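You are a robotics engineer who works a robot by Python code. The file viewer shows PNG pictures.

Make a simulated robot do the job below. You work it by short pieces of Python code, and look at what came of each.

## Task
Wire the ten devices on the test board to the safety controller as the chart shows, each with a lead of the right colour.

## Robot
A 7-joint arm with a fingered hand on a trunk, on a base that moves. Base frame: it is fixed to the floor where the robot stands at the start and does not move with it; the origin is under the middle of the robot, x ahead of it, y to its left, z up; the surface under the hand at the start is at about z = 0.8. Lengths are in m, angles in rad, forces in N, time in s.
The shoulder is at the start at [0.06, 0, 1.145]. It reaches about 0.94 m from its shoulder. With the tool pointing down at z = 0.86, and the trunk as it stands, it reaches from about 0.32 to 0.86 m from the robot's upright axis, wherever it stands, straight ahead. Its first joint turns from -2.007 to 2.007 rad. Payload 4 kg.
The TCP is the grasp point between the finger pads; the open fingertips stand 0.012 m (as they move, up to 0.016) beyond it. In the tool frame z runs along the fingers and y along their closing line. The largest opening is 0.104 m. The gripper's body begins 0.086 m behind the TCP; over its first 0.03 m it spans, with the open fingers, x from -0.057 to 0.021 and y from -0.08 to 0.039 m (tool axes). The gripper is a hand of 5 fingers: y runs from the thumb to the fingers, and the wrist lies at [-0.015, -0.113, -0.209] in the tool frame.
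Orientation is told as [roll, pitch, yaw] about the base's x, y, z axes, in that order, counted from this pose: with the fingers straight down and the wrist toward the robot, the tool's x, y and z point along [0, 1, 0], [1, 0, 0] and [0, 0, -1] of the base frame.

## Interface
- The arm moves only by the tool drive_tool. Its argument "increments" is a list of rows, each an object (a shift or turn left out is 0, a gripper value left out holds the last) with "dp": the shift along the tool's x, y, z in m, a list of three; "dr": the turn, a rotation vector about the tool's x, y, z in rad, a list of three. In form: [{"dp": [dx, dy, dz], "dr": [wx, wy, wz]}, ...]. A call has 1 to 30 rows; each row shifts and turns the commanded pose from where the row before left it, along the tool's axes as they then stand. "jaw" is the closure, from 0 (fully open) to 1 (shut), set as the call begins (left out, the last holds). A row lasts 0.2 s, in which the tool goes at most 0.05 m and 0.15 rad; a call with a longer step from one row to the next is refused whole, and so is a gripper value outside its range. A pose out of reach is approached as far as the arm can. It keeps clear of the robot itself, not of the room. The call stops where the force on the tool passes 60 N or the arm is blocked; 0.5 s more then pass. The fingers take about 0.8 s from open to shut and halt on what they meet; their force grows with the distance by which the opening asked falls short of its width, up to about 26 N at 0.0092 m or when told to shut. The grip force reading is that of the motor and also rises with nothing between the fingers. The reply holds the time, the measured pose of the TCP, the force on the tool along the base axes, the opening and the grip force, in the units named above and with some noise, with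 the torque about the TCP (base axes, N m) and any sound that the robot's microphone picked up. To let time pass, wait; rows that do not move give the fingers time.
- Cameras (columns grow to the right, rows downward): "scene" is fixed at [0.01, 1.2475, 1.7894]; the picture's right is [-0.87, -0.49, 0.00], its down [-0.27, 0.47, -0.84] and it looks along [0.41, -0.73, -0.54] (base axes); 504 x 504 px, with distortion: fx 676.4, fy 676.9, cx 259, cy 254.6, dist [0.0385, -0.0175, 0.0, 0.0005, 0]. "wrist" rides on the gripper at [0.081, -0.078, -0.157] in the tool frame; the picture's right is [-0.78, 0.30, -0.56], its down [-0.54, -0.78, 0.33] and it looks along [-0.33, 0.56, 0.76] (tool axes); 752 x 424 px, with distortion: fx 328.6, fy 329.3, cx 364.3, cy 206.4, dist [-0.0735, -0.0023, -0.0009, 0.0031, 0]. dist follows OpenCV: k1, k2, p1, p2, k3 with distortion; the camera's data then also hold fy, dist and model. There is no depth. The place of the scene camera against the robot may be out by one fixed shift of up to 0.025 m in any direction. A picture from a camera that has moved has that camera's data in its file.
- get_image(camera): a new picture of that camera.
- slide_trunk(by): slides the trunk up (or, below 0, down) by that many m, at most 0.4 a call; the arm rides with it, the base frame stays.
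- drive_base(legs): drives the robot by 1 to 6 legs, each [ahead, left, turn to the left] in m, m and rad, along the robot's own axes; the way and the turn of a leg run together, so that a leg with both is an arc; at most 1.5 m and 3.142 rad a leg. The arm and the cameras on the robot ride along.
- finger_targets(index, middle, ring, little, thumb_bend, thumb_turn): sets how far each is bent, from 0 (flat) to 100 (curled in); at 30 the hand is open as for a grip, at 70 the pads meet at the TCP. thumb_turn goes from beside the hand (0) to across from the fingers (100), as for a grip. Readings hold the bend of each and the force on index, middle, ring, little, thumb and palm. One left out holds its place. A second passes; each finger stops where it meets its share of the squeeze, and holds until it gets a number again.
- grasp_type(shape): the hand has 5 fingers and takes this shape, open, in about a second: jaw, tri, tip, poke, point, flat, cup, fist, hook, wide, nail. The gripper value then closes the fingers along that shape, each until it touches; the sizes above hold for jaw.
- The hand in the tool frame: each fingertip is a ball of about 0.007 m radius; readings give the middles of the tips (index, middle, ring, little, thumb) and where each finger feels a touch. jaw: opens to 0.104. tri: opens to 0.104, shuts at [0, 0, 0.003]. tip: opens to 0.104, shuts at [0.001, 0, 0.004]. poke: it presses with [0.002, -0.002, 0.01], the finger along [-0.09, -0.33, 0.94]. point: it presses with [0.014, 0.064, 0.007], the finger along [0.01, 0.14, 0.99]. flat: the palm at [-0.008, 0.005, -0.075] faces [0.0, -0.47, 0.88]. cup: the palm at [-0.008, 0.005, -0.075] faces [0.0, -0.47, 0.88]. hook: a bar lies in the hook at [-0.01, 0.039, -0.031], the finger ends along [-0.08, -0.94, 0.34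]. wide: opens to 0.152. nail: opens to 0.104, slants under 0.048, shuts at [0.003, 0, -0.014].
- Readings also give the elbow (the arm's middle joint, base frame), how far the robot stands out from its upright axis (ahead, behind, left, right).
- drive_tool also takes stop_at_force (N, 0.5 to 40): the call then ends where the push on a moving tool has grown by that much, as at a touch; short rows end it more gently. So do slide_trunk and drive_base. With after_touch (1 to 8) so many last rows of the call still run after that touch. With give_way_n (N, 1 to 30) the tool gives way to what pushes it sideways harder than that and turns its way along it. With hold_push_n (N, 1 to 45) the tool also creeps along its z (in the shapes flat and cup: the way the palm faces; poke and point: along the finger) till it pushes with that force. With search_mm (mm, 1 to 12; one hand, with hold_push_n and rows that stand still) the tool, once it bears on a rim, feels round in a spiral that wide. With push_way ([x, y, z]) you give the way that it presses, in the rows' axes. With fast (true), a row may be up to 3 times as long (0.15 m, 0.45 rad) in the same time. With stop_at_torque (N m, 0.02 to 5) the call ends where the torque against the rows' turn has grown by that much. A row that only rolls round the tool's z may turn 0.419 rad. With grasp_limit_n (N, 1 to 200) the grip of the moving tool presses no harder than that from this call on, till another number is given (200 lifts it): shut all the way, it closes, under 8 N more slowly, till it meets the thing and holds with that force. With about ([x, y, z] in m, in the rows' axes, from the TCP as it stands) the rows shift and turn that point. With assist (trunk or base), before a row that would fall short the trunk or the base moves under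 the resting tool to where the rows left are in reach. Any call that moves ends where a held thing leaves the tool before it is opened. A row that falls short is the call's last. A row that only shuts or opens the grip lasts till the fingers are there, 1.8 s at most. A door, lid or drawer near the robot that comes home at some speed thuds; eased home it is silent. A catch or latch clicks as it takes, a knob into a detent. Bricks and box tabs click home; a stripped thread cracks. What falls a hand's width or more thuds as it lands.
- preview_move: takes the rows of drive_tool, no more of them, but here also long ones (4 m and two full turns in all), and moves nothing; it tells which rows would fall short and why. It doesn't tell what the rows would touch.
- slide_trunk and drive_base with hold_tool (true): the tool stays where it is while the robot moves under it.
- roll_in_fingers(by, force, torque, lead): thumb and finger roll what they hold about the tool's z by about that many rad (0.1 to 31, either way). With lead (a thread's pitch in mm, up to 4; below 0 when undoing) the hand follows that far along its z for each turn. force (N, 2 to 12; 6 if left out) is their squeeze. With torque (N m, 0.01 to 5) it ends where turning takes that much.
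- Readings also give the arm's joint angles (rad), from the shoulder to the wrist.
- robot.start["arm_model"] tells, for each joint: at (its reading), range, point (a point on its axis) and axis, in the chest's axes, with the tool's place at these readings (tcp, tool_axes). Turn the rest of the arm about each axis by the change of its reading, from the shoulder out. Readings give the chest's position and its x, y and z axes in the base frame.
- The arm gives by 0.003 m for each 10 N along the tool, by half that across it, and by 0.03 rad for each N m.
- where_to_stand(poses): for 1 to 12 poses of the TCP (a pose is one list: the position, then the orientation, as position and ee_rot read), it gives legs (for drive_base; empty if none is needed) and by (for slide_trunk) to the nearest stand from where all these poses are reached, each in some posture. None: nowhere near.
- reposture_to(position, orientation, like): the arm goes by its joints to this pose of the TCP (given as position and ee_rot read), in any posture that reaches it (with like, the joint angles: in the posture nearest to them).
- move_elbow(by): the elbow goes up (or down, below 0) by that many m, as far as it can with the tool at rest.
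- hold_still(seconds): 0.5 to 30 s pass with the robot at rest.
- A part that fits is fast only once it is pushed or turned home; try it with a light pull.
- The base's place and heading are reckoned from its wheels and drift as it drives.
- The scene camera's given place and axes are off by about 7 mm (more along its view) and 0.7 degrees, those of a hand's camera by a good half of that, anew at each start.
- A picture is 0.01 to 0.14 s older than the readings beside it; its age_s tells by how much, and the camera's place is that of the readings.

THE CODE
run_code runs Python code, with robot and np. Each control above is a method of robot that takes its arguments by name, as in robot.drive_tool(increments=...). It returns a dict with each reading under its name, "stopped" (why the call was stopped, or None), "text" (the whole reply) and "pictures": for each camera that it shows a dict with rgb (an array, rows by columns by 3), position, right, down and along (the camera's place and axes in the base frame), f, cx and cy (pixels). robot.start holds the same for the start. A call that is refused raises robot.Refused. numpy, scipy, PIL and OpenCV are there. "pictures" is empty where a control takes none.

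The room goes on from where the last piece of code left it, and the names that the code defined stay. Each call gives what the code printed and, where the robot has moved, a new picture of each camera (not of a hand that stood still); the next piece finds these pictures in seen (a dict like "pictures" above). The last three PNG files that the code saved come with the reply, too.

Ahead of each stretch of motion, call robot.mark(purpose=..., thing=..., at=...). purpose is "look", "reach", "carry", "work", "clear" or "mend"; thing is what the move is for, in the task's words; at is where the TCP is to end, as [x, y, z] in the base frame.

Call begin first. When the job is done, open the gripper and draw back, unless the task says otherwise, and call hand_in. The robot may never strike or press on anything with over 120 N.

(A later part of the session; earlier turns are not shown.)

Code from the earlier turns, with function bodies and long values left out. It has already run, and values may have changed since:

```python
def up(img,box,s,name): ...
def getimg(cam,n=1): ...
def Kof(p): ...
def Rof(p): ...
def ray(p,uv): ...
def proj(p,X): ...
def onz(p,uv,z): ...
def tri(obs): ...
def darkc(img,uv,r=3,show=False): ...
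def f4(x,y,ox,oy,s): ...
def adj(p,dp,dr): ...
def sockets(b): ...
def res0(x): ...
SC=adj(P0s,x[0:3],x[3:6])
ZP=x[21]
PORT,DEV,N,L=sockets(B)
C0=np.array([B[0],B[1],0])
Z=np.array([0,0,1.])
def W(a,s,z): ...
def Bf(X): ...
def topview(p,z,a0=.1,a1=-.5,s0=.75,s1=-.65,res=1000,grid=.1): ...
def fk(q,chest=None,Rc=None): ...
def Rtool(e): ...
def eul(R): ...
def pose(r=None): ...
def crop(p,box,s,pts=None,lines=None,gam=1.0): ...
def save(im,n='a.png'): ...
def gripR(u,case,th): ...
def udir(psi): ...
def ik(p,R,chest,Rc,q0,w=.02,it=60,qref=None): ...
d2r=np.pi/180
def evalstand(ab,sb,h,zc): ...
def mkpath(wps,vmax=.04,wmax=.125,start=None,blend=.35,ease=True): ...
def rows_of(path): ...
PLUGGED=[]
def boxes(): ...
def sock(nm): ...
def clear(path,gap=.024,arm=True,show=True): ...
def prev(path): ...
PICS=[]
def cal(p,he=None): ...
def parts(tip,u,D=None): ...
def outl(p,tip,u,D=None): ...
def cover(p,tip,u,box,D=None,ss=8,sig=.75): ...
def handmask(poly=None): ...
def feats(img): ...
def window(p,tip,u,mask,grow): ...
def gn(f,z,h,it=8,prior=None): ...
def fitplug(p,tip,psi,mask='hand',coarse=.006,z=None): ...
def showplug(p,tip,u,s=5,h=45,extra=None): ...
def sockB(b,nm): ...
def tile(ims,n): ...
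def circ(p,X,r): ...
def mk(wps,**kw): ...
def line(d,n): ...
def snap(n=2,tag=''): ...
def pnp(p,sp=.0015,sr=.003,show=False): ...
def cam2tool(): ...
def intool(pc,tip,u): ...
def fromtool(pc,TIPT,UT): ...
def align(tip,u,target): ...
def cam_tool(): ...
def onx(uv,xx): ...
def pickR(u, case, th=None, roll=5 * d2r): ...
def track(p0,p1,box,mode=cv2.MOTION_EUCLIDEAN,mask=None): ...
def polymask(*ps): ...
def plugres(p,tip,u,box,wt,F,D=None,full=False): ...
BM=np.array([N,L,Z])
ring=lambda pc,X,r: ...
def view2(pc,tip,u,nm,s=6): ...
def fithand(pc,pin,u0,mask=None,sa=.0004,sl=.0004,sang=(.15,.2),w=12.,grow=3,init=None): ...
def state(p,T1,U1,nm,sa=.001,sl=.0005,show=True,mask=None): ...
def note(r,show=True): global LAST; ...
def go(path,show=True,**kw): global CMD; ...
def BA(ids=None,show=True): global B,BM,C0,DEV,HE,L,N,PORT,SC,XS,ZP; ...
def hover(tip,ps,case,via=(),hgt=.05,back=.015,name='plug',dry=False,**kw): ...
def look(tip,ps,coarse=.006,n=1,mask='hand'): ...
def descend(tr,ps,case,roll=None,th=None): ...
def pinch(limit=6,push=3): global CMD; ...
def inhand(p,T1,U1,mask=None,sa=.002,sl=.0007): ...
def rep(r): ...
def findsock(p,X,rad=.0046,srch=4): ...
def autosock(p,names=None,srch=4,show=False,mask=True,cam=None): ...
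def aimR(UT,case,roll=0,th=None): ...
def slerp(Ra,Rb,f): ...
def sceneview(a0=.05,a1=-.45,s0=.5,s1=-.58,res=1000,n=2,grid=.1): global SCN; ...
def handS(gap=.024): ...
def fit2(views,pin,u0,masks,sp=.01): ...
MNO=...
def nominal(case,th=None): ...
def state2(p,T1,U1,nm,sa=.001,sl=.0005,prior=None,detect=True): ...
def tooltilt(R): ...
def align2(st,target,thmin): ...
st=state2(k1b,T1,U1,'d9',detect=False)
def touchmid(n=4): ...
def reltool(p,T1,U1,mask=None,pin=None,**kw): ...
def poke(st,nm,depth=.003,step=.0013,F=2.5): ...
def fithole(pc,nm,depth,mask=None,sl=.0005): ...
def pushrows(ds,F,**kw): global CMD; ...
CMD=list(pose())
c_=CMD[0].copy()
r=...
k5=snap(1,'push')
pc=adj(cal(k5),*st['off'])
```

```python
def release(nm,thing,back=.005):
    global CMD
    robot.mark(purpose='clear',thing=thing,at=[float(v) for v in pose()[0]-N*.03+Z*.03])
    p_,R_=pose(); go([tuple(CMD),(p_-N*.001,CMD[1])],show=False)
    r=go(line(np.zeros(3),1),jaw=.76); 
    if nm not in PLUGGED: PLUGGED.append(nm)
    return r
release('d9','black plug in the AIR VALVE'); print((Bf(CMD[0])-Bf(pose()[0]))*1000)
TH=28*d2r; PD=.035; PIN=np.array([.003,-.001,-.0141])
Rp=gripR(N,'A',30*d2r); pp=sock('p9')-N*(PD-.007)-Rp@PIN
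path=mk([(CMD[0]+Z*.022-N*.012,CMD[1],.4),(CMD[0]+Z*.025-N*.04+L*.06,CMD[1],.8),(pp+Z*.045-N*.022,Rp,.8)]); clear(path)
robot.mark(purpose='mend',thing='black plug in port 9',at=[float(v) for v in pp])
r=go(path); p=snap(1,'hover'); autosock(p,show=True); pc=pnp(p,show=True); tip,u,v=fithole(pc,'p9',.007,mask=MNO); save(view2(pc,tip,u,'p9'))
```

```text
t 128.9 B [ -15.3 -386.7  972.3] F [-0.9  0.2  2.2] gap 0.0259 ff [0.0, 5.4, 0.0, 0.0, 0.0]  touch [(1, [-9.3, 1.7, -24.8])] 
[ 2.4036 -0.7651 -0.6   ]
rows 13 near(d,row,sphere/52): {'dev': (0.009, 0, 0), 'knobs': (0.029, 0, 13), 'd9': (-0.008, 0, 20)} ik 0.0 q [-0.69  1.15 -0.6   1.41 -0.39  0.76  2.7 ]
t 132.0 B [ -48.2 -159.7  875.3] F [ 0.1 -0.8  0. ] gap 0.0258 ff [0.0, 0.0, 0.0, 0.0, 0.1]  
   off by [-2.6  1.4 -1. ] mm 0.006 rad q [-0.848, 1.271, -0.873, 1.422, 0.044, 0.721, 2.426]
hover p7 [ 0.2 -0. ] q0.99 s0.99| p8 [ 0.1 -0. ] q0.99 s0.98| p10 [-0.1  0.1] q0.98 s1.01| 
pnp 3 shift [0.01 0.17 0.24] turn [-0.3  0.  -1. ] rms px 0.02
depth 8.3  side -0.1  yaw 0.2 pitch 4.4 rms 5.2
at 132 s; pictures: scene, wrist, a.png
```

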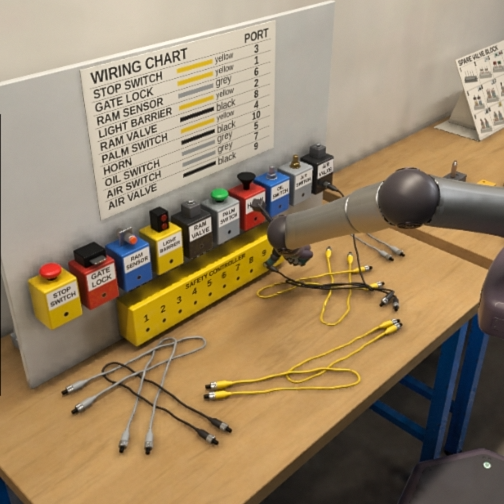

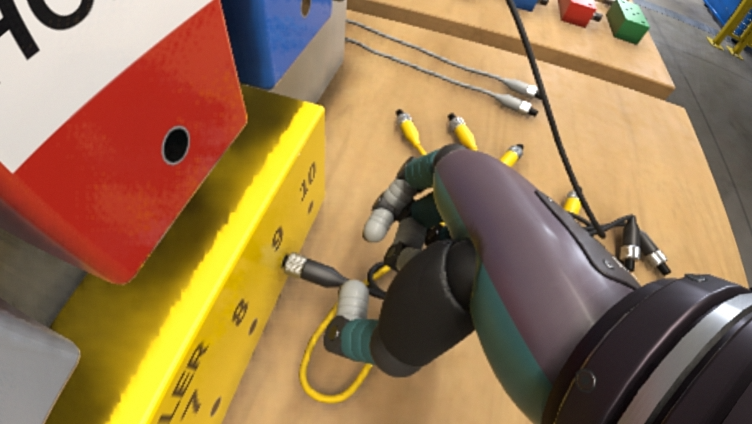

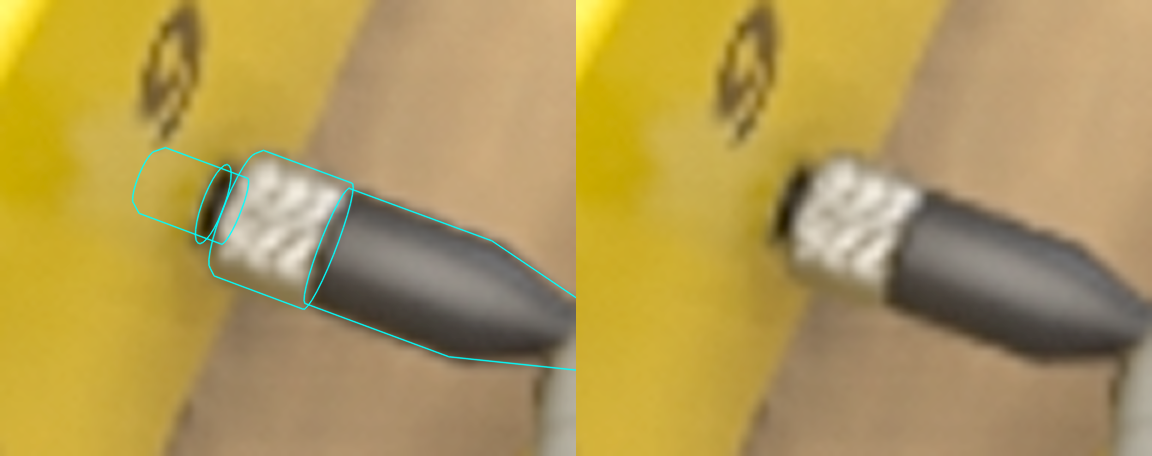

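```python
def resync():
    global CMD
    CMD=list(pose())
resync(); off=pc['position']-cal(p)['position']
pp=sock('p9')-N*(PD-.0083)-Z*.0007-Rp@PIN-off
path=mk([(pp+Z*.016,Rp,.3),(pp,Rp,.25)]); clear(path); r=go(path)
r=go(line(np.zeros(3),1),jaw=1,grasp_limit_n=12); rep(r)
def Fb(r): return BM@np.array(r.get('mean force',r['ft_force']))
def home(nm,first=.006,limit=18,Fmax=19,trace=True):
    """push along the socket, easing the side load between pushes, till the snap"""
    global CMD
    d=N*first; n=max(2,int(round(first/.0015)))
    for k in range(7):
        r=go(line(d,n)+[(CMD[0]+d,CMD[1])]*2,grasp_limit_n=limit,show=False); F=Fb(r); print('  push t',r['t'],'B',(Bf(r['position'])*1000).round(1),'F',F.round(1),'ff',r['finger forces'][:2],r['finger forces'][4],'x',r['fingertips'][0][0],r['fingertips'][4][0],r['stopped'] or '', 'SNAP' if 'snap' in r['text'] else '')
        if 'snap' in r['text']: return True
        if r['stopped'] or r['finger_gap']<.003: return False
        Fs=F-np.array([0,0,-.4]); adv=np.clip((Fmax+F[0])*.0006,0,.005)
        d=N*adv+L*np.clip(Fs[1]*.0008,-.002,.002)+Z*(np.clip(Fs[2]*.0008,-.002,.002)+adv*.15); n=max(1,int(round(adv/.0015)))
        if k>=3: d=d+[L,-L,Z,-Z][(k-3)%4]*.001
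    return False
robot.mark(purpose='work',thing='black plug into port 9',at=[float(v) for v in pp+N*.003])
ok=home('p9',.008)
p=snap(1,'push'); autosock(p); pc=pnp(p); save(view2(pc,sock('p9')+N*.0108,N,'p9'))
```

```text
rows 7 near(d,row,sphere/52): {'ctrl': (0.02, 5, 0), 'dev': (0.011, 5, 50), 'knobs': (0.022, 4, 50), 'p9': (-0.008, 7, 14)} ik 0.0 q [-0.68  1.31 -0.67  1.28 -0.23  0.74  2.63]
t 133.9 B [ -20.8 -160.8  831.9] F [-0.3 -0.6 -0.7] gap 0.0258 ff [0.0, 0.0, 0.0, 0.0, 0.0]  
t 135.6 B [ -20.2 -162.   831.5] F [-0.4 -0.3  0. ] gap 0.0092 ff [10.4, 0.1, 0.1, 0.0, 9.3]  touch [(0, [6.4, 6.1, -11.5]), (4, [2.9, -7.5, -14.8])] 
      tips [  4.9  11.5 -13.    3.3 -13.2 -15.7]
  push t 137.1 B [ -17.2 -162.3  830.8] F [-11.1  -1.5   0.5] ff [18.4, 0.0] 16.5 x 0.0036 0.0022  
  push t 138.2 B [ -15.5 -161.4  832.1] F [-17.7   1.2  -0.6] ff [19.5, 0.0] 20.6 x 0.0051 0.0005  
  push t 138.9 B [ -13.5 -161.7  833.1] F [-16.5   1.8   2.5] ff [18.3, 0.0] 20.5 x 0.0036 -0.0002  
  push t 139.6 B [ -13.2 -162.6  832.1] F [-18.5   0.2  -1. ] ff [18.9, 0.1] 19.1 x 0.0027 -0.0006  
  push t 140.3 B [ -13.1 -162.3  832.3] F [-18.4  -1.3  -0.6] ff [19.5, 0.0] 18.1 x 0.0027 -0.0006  
  push t 141.0 B [ -12.8 -162.4  832.1] F [-18.6   0.6  -0.7] ff [18.7, 0.0] 20.7 x 0.0027 -0.0006  
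  push t 141.7 B [ -12.8 -162.4  832.2] F [-19.4   1.1  -0.5] ff [18.9, 0.0] 20.2 x 0.0027 -0.0006
at 142 s; pictures: scene, wrist, a.png
```

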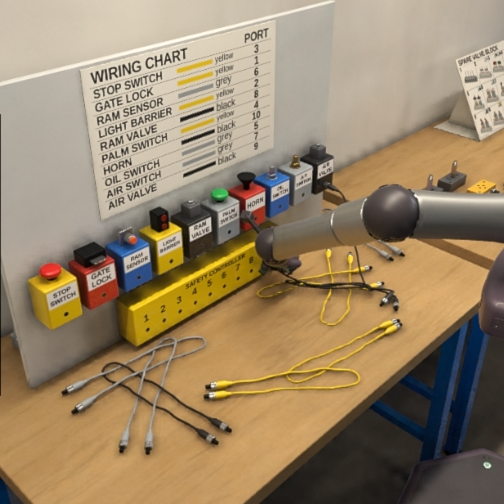

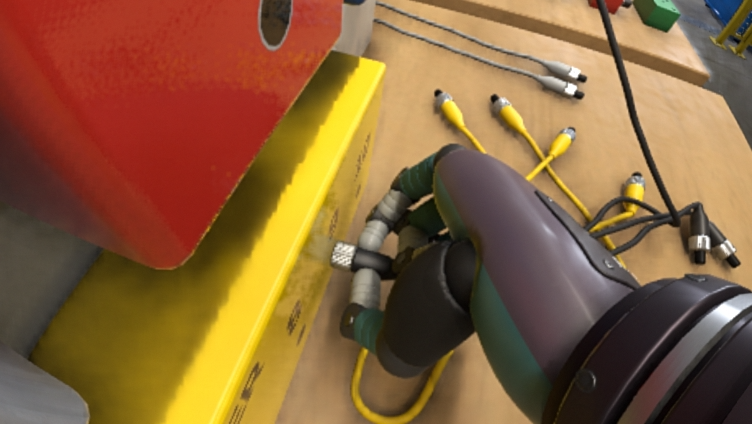

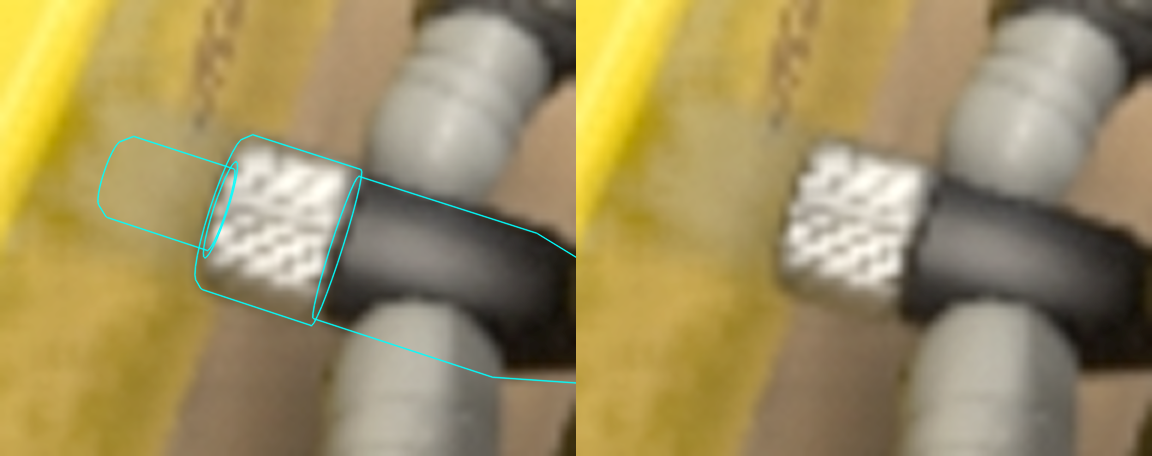

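```python
def release(nm,thing,then=()):
    global CMD
    robot.mark(purpose='clear',thing=thing,at=[float(v) for v in pose()[0]-N*.015+Z*.025])
    p_,R_=pose(); r=go([tuple(CMD),((p_+CMD[0])/2,CMD[1]),(p_-N*.0012,CMD[1])],show=False); print('  unloaded F',Fb(r).round(1))
    if nm not in PLUGGED: PLUGGED.append(nm)
    c_=CMD[0].copy(); path=[tuple(CMD)]*3+[(c_+Z*.002,CMD[1])]
    path+=mkpath([(c_+Z*.022-N*.008,CMD[1],.4)]+list(then),start=path[-1])[1:]
    r=go(path,jaw=.76); resync(); return r
r=release('p9','black plug in port 9',then=[(CMD[0]+Z*.075-N*.09-L*.02,CMD[1],.8)])
p=snap(2,'hover'); autosock(p,show=True); pc=pnp(p,show=True); tip,u,v=fithole(pc,'p9',.0108,mask=MNO)
save(sceneview(a0=.03,a1=-.42,s0=.25,s1=-.55,res=1600,n=3,grid=.05)); save(crop(p,(420,0,752,300),3.5,gam=.7),'b.png')
```

```text
unloaded F [-6.2  2.9 -0.2]
t 146.4 B [ -94.7 -181.9  910.5] F [ 0.6 -0.5  0.1] gap 0.025 ff [0.0, 0.0, 0.1, 0.1, 0.0]  
hover p8 [1.4 2. ] q0.98 s0.96| p10 [1.2 1.7] q0.98 s0.96| d6 [2.1 5.7] q0.97 s0.98| d7 [2.  3.6] q0.96 s0.96| 
pnp 4 shift [ 1.48 -1.95  1.32] turn [3.7 0.9 3.4] rms px 0.06
depth 10.0  side -0.3  yaw 1.2 pitch -1.0 rms 7.8
at 146 s; pictures: scene, wrist, a.png, b.png
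```

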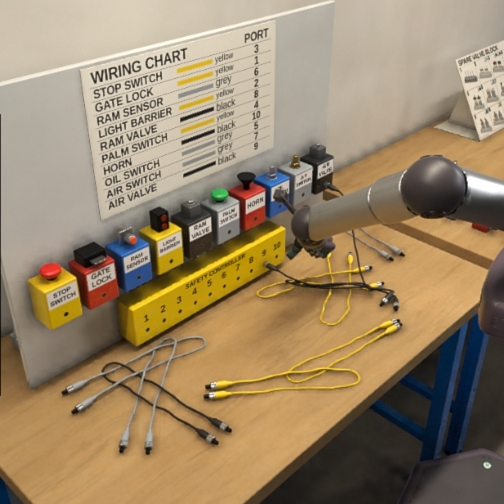

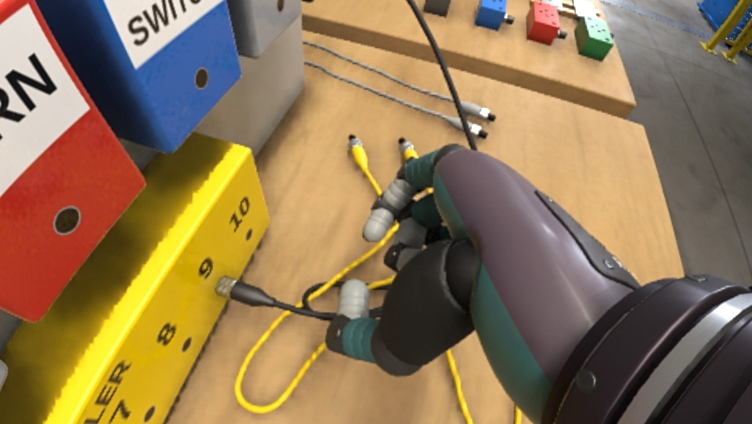

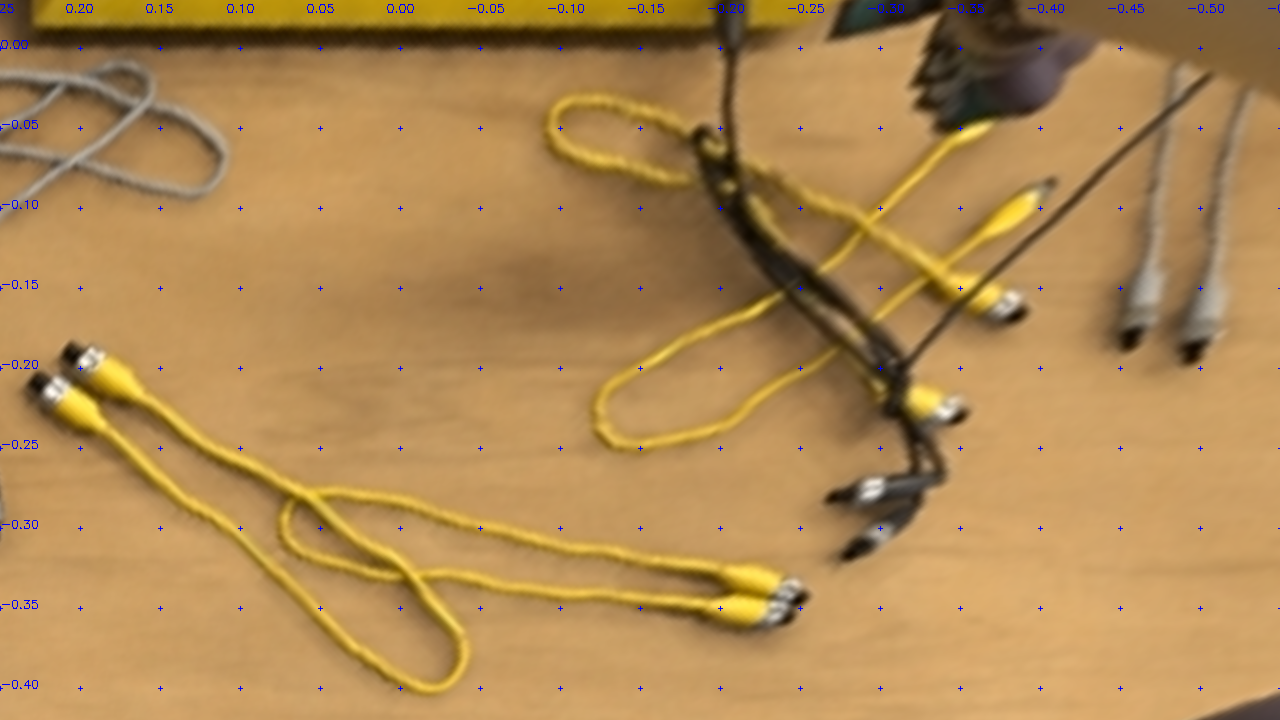

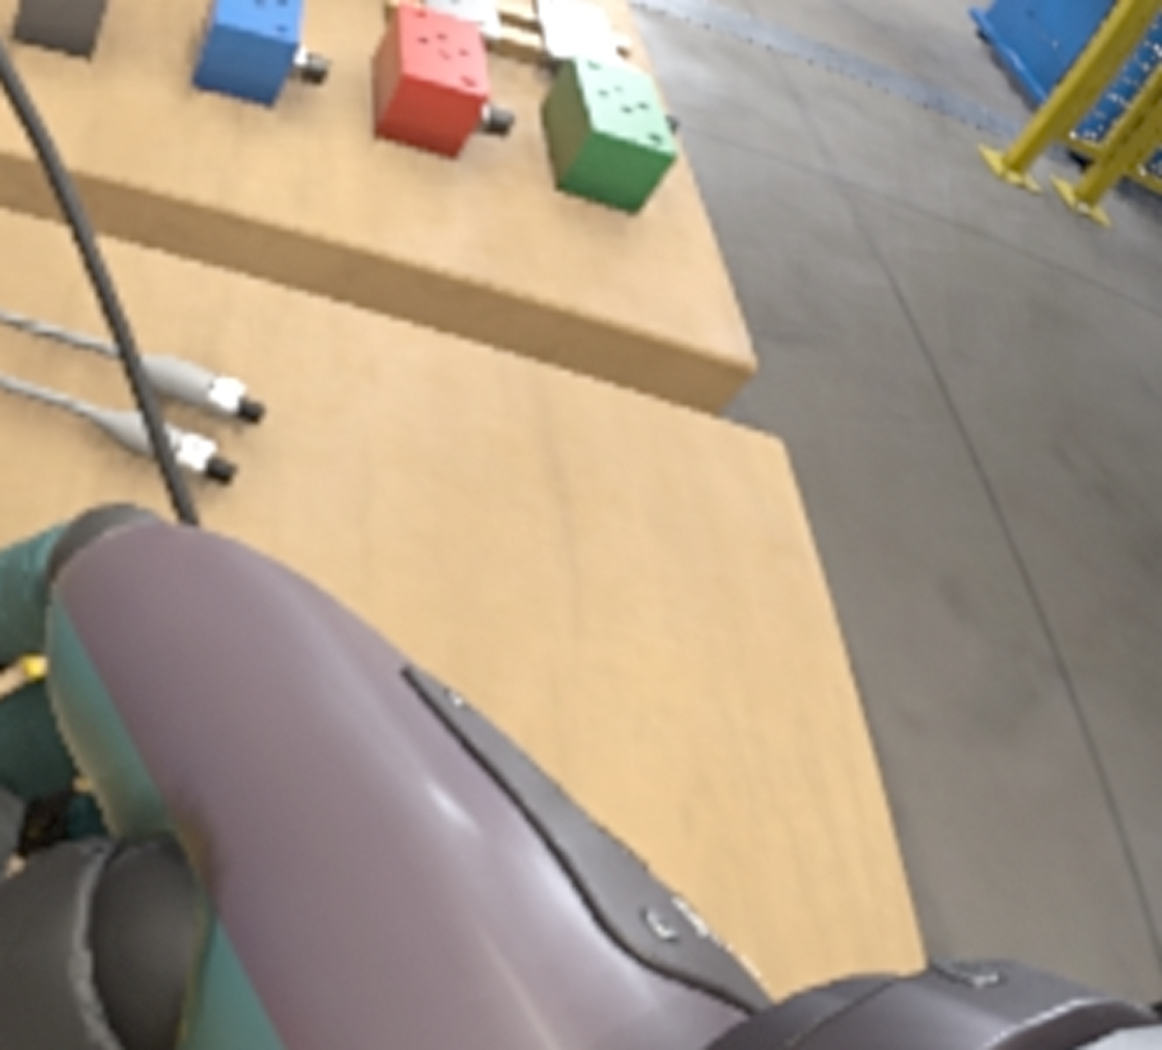

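```python
print([(p['id'],p['tag']) for p in PICS[-5:]])
save(np.concatenate([crop(PICS[-2],(570,160,750,290),5,gam=.6),crop(PICS[-3],(530,160,710,290),5,gam=.6)],0))
SCN=dict(SC,rgb=getimg('scene',8)['rgb']); save(crop(SCN,(250,220,420,330),8,gam=.65),'b.png')
```

```text
[(53, 'push'), (54, 'push'), (55, 'hover'), (56, 'push'), (57, 'hover')]
at 146 s; pictures: a.png, b.png
```

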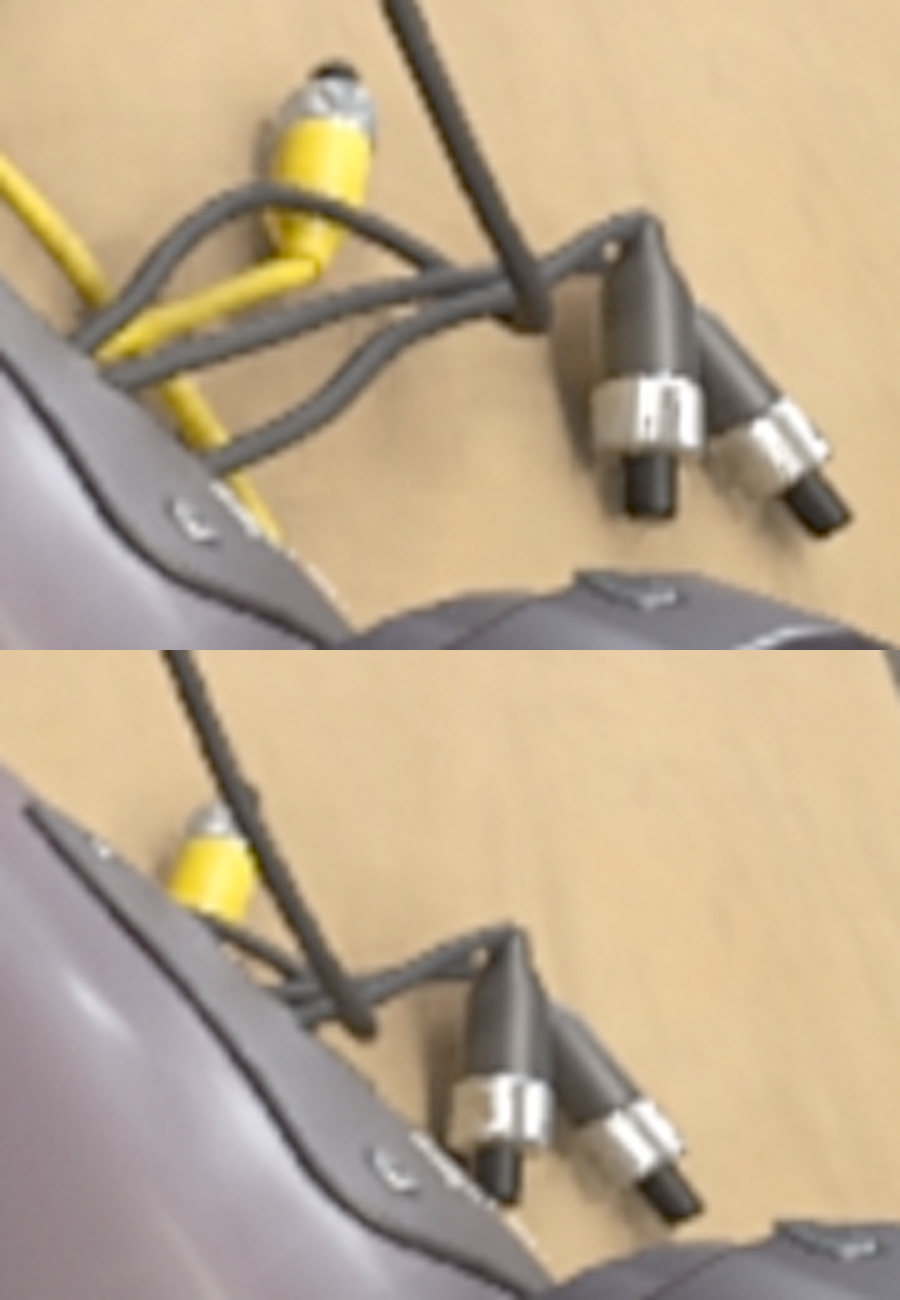

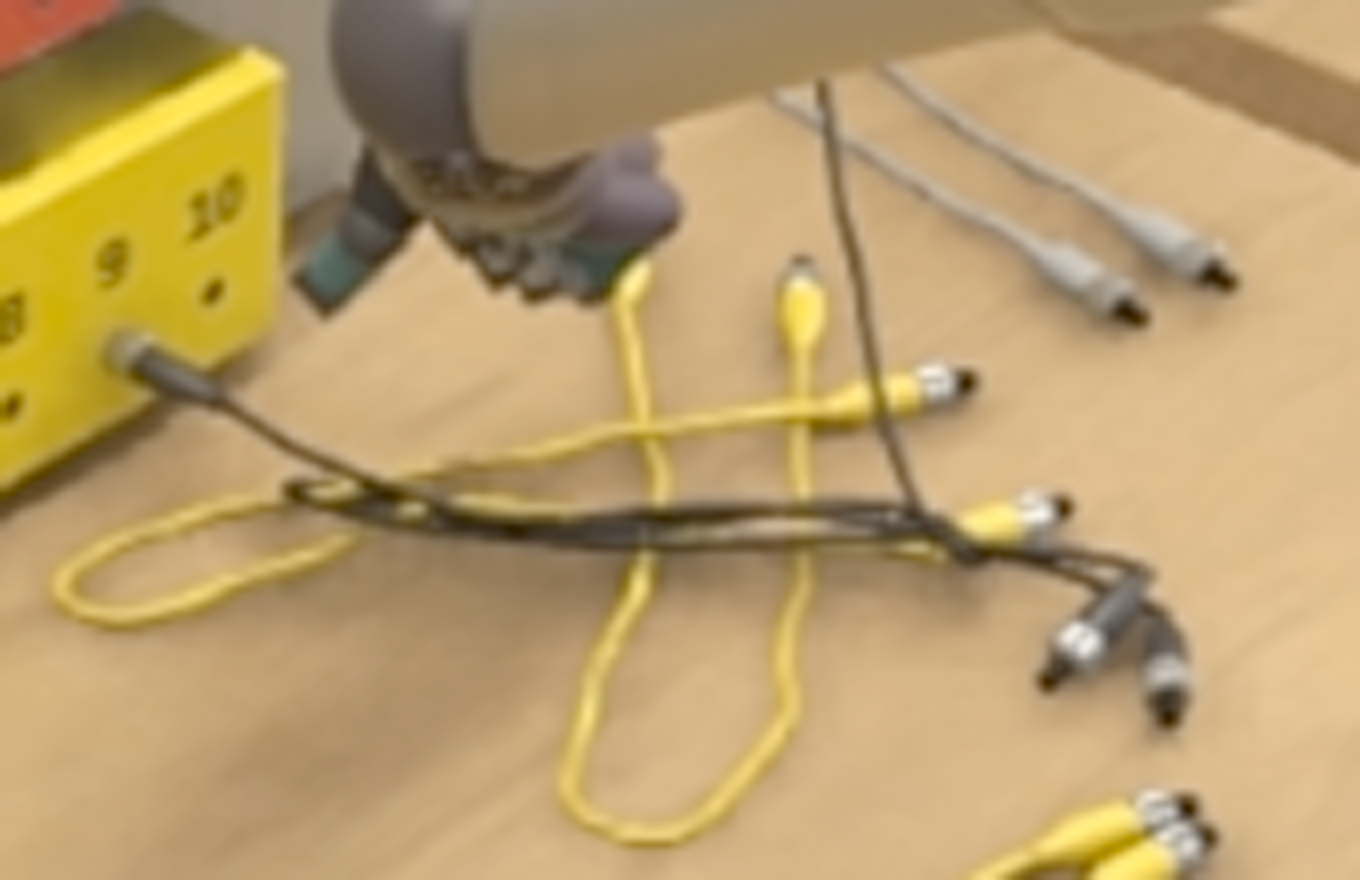

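```python
c56=pnp(PICS[56]); c55=pnp(PICS[55])
def T3(a,b,c):
    X,e=tri([(c56,f4(*a,570,160,5)),(c55,f4(b[0],b[1]-650,530,160,5)),(SCN,f4(*c,250,220,8))]); print(Bf(X),np.round(e,4)); return X
ut=T3((650,512),(497,1195),(1047,682)); ul=T3((645,222),(515,932),(1147,578))
lt=T3((828,520),(687,1210),(1168,717)); ll=T3((690,310),(555,1015),(1152,610))
ck=T3((535,320),(368,1025),(968,552))
u3=(ut-ul)/np.linalg.norm(ut-ul); print('upper',BM@u3,np.linalg.norm(ut-ul),'psi',np.arctan2(u3@L,u3@N)/d2r,'pitch',np.arcsin(u3[2])/d2r)
Rg=gripR(u3,'A',26*d2r); pg=ut-u3*PD-Rg@PIN
path=mk([(pg+Z*.07+L*.0,Rg),(pg,Rg,.4)]); clear(path); prev(path)
```

```text
[-0.2816 -0.2683  0.8047] [0.0007 0.0002 0.0005]
[-0.2815 -0.319   0.8185] [0.0006 0.0008 0.0012]
[-0.3191 -0.2759  0.8078] [0.0007 0.0006 0.0002]
[-0.2909 -0.3063  0.8154] [0.0008 0.0007 0.0013]
[-0.2418 -0.2797  0.8263] [0.0005 0.0002 0.0007]
upper [-0.0014  0.9648 -0.2631] 0.05261195000349924 psi 90.08249387799854 pitch -15.25188228578517
rows 20 near(d,row,sphere/52): {'table': (0.005, 20, 7)} ik 0.0 q [-0.11  1.05 -0.43  2.39 -0.42 -1.02  0.69]
preview: every row is in reach
fingertips at the last pose, as now bent (base frame): [[0.402, -0.057, 0.812], [0.374, -0.069, 0.843], [0.367, -0.085, 0.848], [0.363, -0.096, 0.853], [0.363, -0.048, 0.814]]
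at 146 s; pictures: scene, wrist
```

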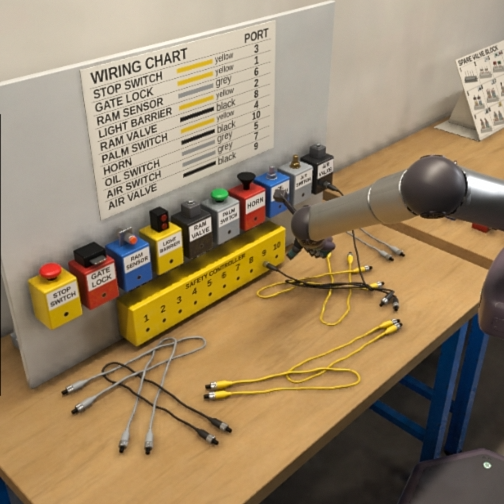

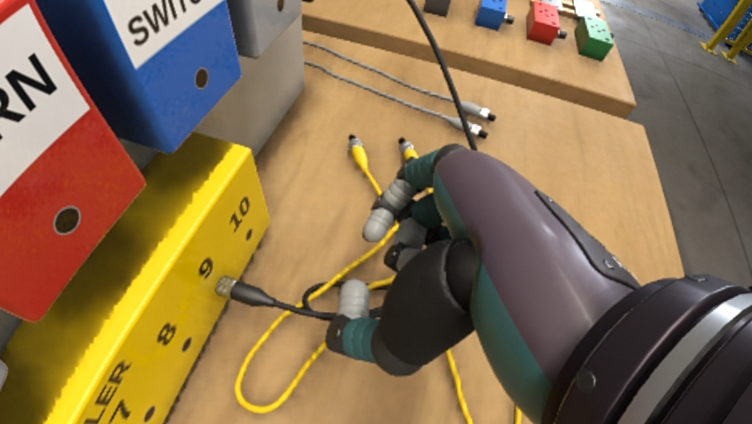

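```python
IDX=np.array([.0023,.0185,-.0143])
Rn=gripR(udir(105*d2r),'A',2*d2r)
at=lambda a,s,z,R:(W(a,s,z)-R@IDX,R)
wps=[(*at(-.30,-.262,.87,Rn),1),(*at(-.301,-.268,.8095,Rn),.45),(*at(-.318,-.292,.8095,Rn),.3),(*at(-.322,-.322,.8095,Rn),.3),(*at(-.305,-.305,.85,Rn),.5)]
path=mk(wps); clear(path); prev(path[:30])
path=mk(wps[:1]); print(len(path))
```

```text
rows 28 near(d,row,sphere/52): {'table': (0.001, 21, 7)} ik 0.0 q [-0.01  0.87 -0.41  2.54 -0.53 -0.98  0.32]
preview: every row is in reach
fingertips at the last pose, as now bent (base frame): [[0.359, -0.048, 0.848], [0.335, -0.062, 0.882], [0.332, -0.078, 0.889], [0.331, -0.089, 0.896], [0.319, -0.05, 0.85]]
19
at 146 s; pictures: scene, wrist
```

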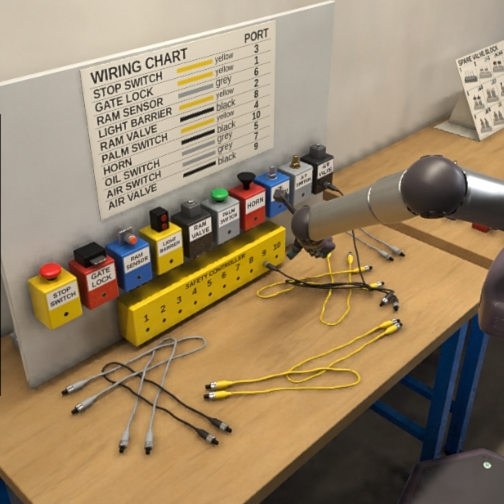

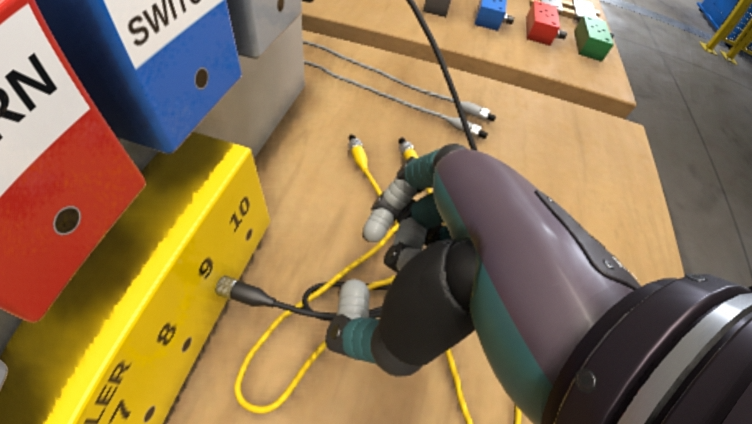

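```python
CORDS={'d9':[(-.045,-.385,.986),(-.08,-.375,.965),(-.13,-.345,.90),(-.24,-.28,.826)]}
def cordclear(path,gap=.024):
    H=handS(gap); out={}
    for nm,pl in CORDS.items():
        pl=np.array(pl); P=np.concatenate([a_+(b_-a_)*np.linspace(0,1,15)[:,None] for a_,b_ in zip(pl[:-1],pl[1:])]); best=(9,)
        for k,(p,R) in enumerate(path):
            Xb=(H[:,:3]@R.T+p-C0)@BM.T; d=np.linalg.norm(Xb[:,None]-P[None],axis=2)-H[:,3:]-.002
            if d.min()<best[0]: best=(round(float(d.min()),3),k,int(d.min(1).argmin()))
        if best[0]<.03: out[nm]=best
    print('   cords',out)
path=mk([(W(-.22,-.2,.9),slerp(CMD[1],Rn,.5)),wps[0]]); clear(path); cordclear(path)
robot.mark(purpose='reach',thing='plug of the second black lead',at=[float(v) for v in pg])
r=go(path); p=snap(2,'hover'); pc=cal(p); save(topview(pc,.81,a0=-.2,a1=-.38,s0=-.2,s1=-.38,res=4000,grid=.02))
```

```text
rows 18 near(d,row,sphere/52): {} ik 0.0 q [-0.65  0.98 -0.8   2.56 -0.54 -1.03  0.83]
   cords {}
t 150.6 B [-318.2 -265.7  855.6] F [ 0.6  0.7 -0.3] gap 0.025 ff [0.1, 0.0, 0.0, 0.0, 0.0]  
   off by [-0.7  2.9 -0. ] mm 0.004 rad q [-1.012, 1.456, -1.11, 2.562, -0.571, -1.335, 1.37]
at 151 s; pictures: scene, wrist, a.png
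```

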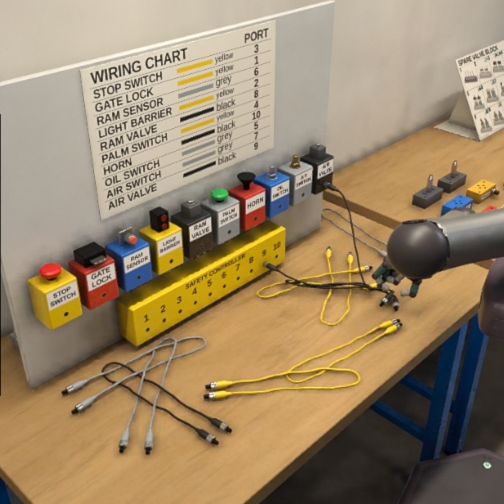

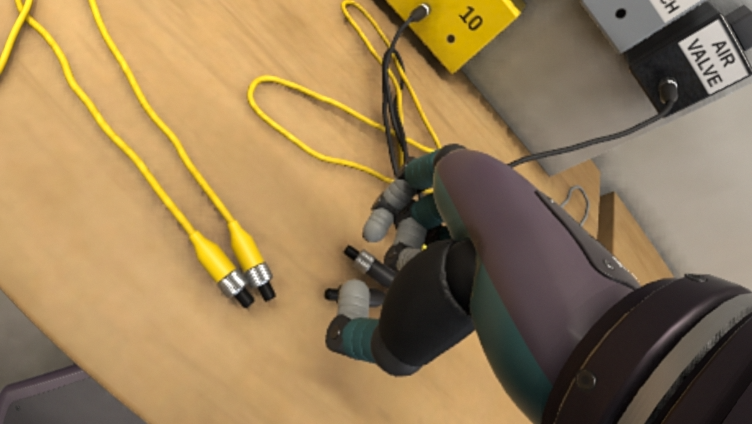

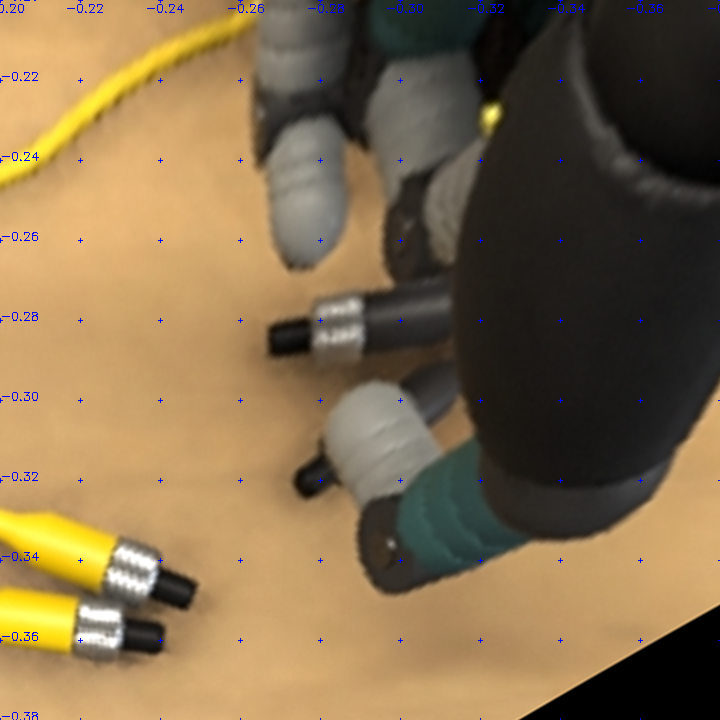

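```python
resync()
path=mk(wps[1:4]+[(pg+Z*.04-N*.02,slerp(Rn,Rg,.5),.5),(pg+Z*.04,Rg,.5)]); clear(path); cordclear(path)
r=go(path); p=snap(2,'hover'); pc=cal(p); SCN=dict(SC,rgb=getimg('scene',3)['rgb'])
save(np.concatenate([topview(pc,.81,a0=-.22,a1=-.38,s0=-.22,s1=-.38,res=3500,grid=.02),topview(SCN,.808,a0=-.22,a1=-.38,s0=-.22,s1=-.38,res=3500,grid=.02)],1))
```

```text
rows 17 near(d,row,sphere/52): {'table': (0.001, 6, 7)} ik 0.0 q [ 0.01  0.83 -0.35  2.46 -0.47 -0.87  0.6 ]
   cords {}
t 154.5 B [-280.1 -302.2  838.9] F [ 0.3 -0.8  0.3] gap 0.025 ff [0.0, 0.1, 0.1, 0.0, 0.0]
at 155 s; pictures: scene, wrist, a.png
```

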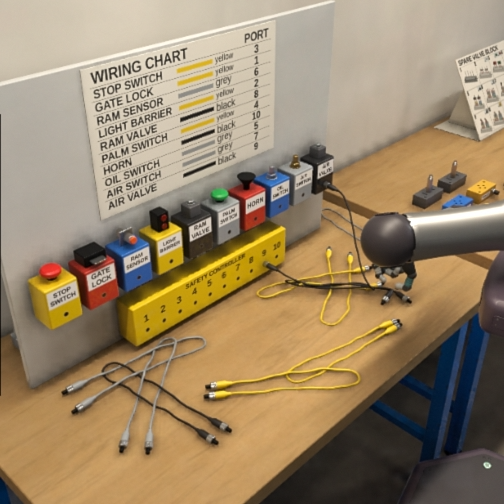

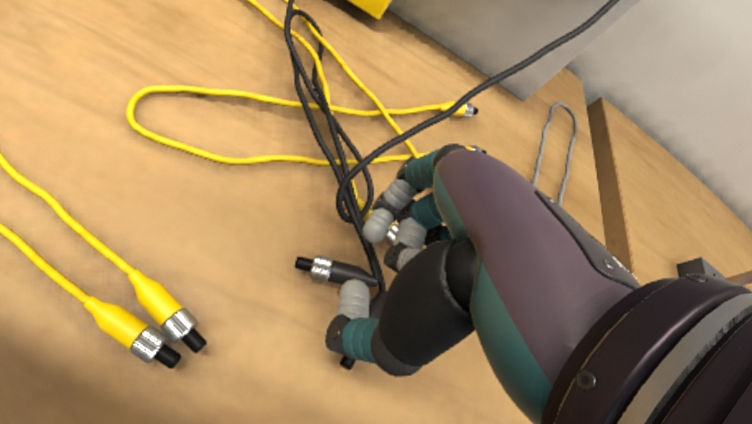

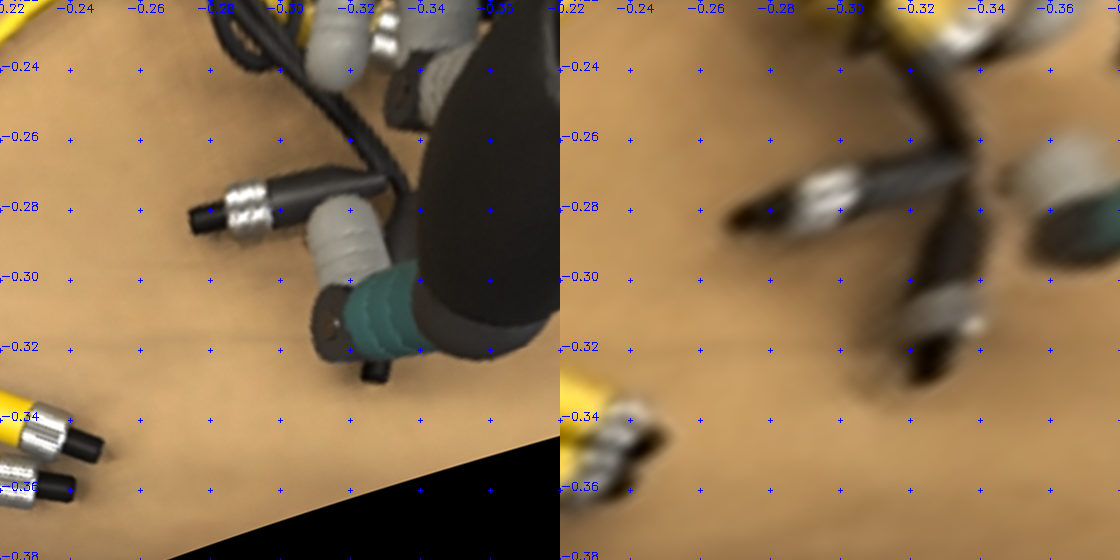

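```python
def fit2(views,pin,u0,masks,sp=.01,dzs=(0,)):
    l=np.cross(Z,u0); l/=np.linalg.norm(l); up_=np.cross(u0,l)
    def m(v):
        u=u0+l*v[3]+up_*v[4]; u/=np.linalg.norm(u); return pin+u0*v[0]+l*v[1]+up_*v[2]+u*PD,u
    def pri(v):
        t,u=m(v); low=min(t[2]-.0039,(t-u*.011)[2]-.0074*np.sqrt(1-u[2]**2),(t-u*.039)[2]-.0068,(t-u*.055)[2]-.0028)
        return np.r_[5*v/np.array([sp,sp,sp,.3,.3]),100*(low-(ZP-.0074))/.0005]   # it rests on the table
    best=None
    for dz in dzs:
        v=np.array([0,0,dz,0,-dz/.025]); o_=views[0]['position']; d=(pin-o_)/(pin-o_)[2]*dz; v[0]=d@u0; v[1]=d@l
        for g_ in(7,3):
            ws=[window(pc,*m(v),k,g_) for pc,k in zip(views,masks)]
            v,rms=gn(lambda v:np.concatenate([plugres(pc,*m(v),*w) for pc,w in zip(views,ws)]),v,[.0003,.0003,.0003,.015,.02],it=12,prior=pri)
        if best is None or rms<best[1]: best=(v,rms)
    t,u=m(best[0]); print('plug tip',Bf(t),'psi %.1f pitch %.1f rms %.1f'%(np.arctan2(u@L,u@N)/d2r,np.arcsin(u[2])/d2r,best[1])); return t,u
u0=udir(97*d2r)*np.cos(.2)-Z*np.sin(.2)
t2,u2=fit2([pc],W(-.282,-.275,.805)-u0*PD,u0,[MNO])
i1=showplug(pc,t2,u2,5,50)
Rg=gripR(u2,'A',27*d2r); pg=t2-u2*.032-Rg@PIN
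path=mk([(pg+Z*.015,Rg,.3),(pg,Rg,.2)]); clear(path); r=go(path)
p=snap(1,'low'); pc=cal(p); t3,u3=fit2([pc],t2-u2*PD,u2,[MNO]); print('pinch-plug',BM@(p['tcp']+p['Rt']@PIN-(t3-u3*.032))*1000)
save(np.concatenate([i1,showplug(pc,t3,u3,5,50)],1))
```

```text
plug tip [-0.2816 -0.2752  0.8048] psi 98.1 pitch -13.6 rms 6.3
rows 8 near(d,row,sphere/52): {'table': (0.004, 8, 7)} ik 0.0 q [-0.26  1.23 -0.66  2.33 -0.62 -1.23  0.91]
t 156.5 B [-276.1 -305.   797.7] F [0.7 0.6 1.2] gap 0.0247 ff [0.0, 0.1, 0.0, 0.0, 0.0]  
plug tip [-0.2858 -0.2671  0.8241] psi 102.0 pitch 21.9 rms 8.8
pinch-plug [  2.6246 -10.2491   0.2959]
at 157 s; pictures: scene, wrist, a.png
```

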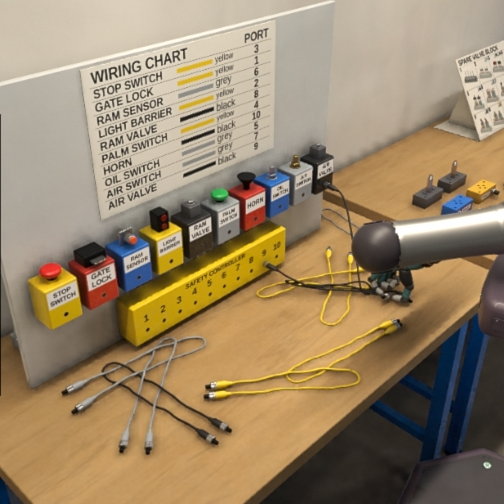

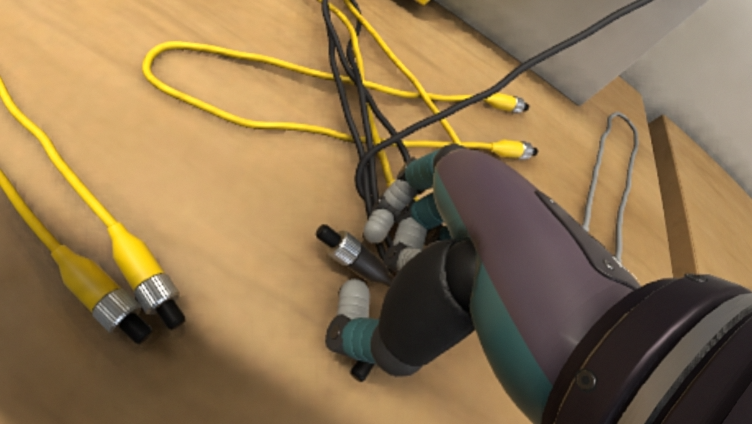

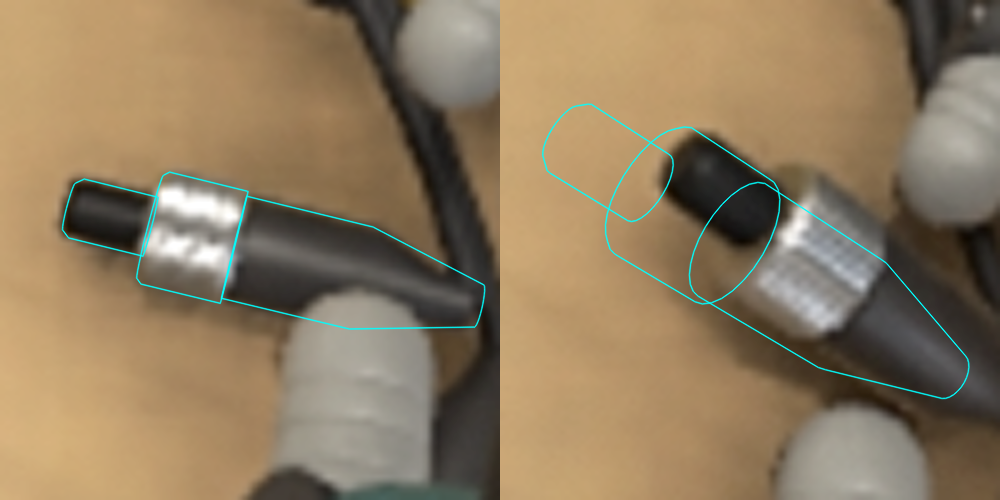

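```python
def fitguess(pc,uv_tip,uv_back,mask,pitches=(-.2,0,.2),views=None,masks=None):
    best=None
    for pt_ in pitches:
        zt=ZP+(np.sin(pt_)*.039 if pt_>0 else np.sin(pt_)*.011)
        t_=onz(pc,uv_tip,zt); b_=onz(pc,uv_back,zt-np.sin(pt_)*.04); u0=(t_-b_)/np.linalg.norm(t_-b_)
        t,u=fit2(views or [pc],t_-u0*PD,u0,masks or [mask]); box,wt,F=window(pc,t,u,mask,4); r=plugres(pc,t,u,box,wt,F); s=np.mean(r*r)
        if best is None or s<best[0]: best=(s,t,u)
    return best[1],best[2]
t3,u3=fitguess(pc,(322,232),(372,268),MNO,pitches=(0,.2,.3)); print('pinch-plug',BM@(p['tcp']+p['Rt']@PIN-(t3-u3*.033))*1000, 'in tool',p['Rt'].T@u3)
save(np.concatenate([showplug(pc,t3,u3,5,60),crop(p,(310,170,430,290),5,gam=.55)],1))
```

```text
plug tip [-0.2796 -0.2786  0.8202] psi 98.1 pitch 18.3 rms 6.7
plug tip [-0.2801 -0.2786  0.8213] psi 98.6 pitch 19.4 rms 6.7
plug tip [-0.2802 -0.2785  0.8214] psi 98.5 pitch 19.6 rms 6.7
pinch-plug [-1.582   2.9557  2.1536] in tool [ 0.9946 -0.0091 -0.1032]
at 157 s; pictures: a.png
```

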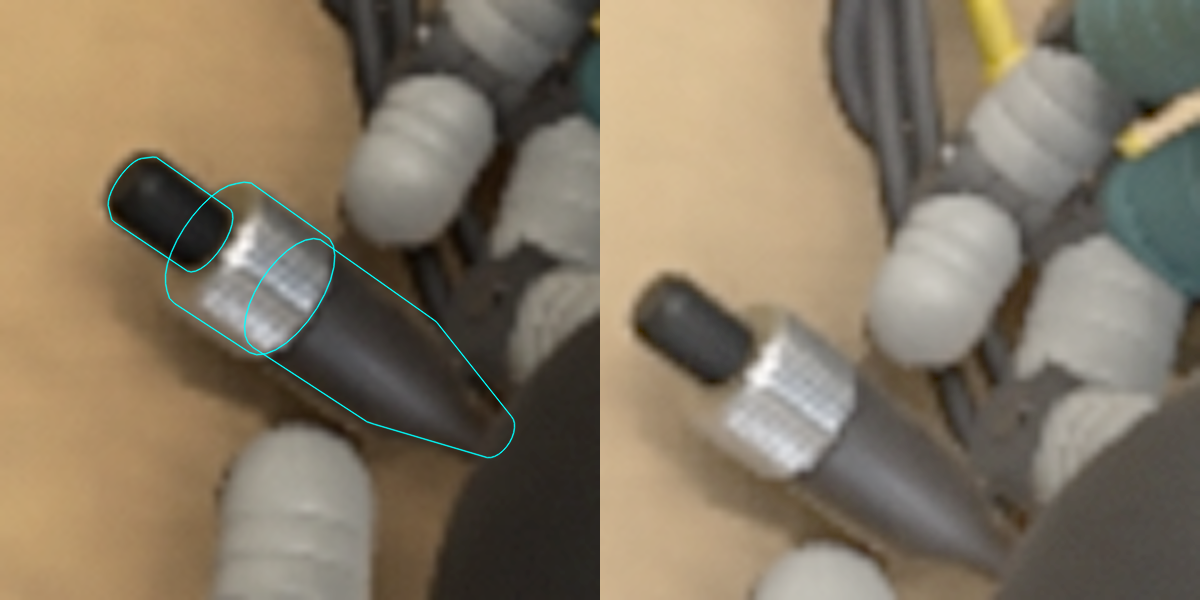

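```python
r=go(line(N*.0015-L*.002-Z*.0015,1)); r=go(line(np.zeros(3),1),jaw=1,grasp_limit_n=8); rep(r)
r=go(mk([(CMD[0]+Z*.02+L*.012,CMD[1],.4)]),grasp_limit_n=10); rep(r)
p=snap(1,'lift'); u0=np.array([1,0,-.05]); u0/=np.linalg.norm(u0); T1,U1=inhand(p,PIN+u0*(PD-.003),u0,sa=.003); pc=cal(p); save(showplug(pc,*fromtool(pc,T1,U1),5,60))
```

```text
t 157.3 B [-274.1 -307.4  797.3] F [0.5 0.3 2.9] gap 0.0253 ff [0.0, 0.0, 0.0, 0.0, 0.1]  
t 159.0 B [-274.3 -307.4  795.9] F [2.  0.2 3.6] gap 0.0123 ff [4.7, 0.0, 0.0, 0.0, 5.7]  touch [(0, [5.0, 8.1, -14.4]), (4, [1.0, -7.9, -15.4])] 
      tips [  2.6  13.  -14.5   3.2 -14.1 -15.4]
t 160.4 B [-274.4 -296.6  814.9] F [0.  0.  0.1] gap 0.0106 ff [8.3, 0.0, 0.0, 0.0, 8.3]  touch [(0, [5.2, 7.3, -13.7]), (4, [1.1, -7.0, -15.4])] 
      tips [  4.3  12.  -14.    1.8 -12.2 -15.8]
in hand: pin [ -1.9  -0.8 -15.1] yaw 12.0 tilt 2.1 rms 5.6
at 160 s; pictures: scene, wrist, a.png
```

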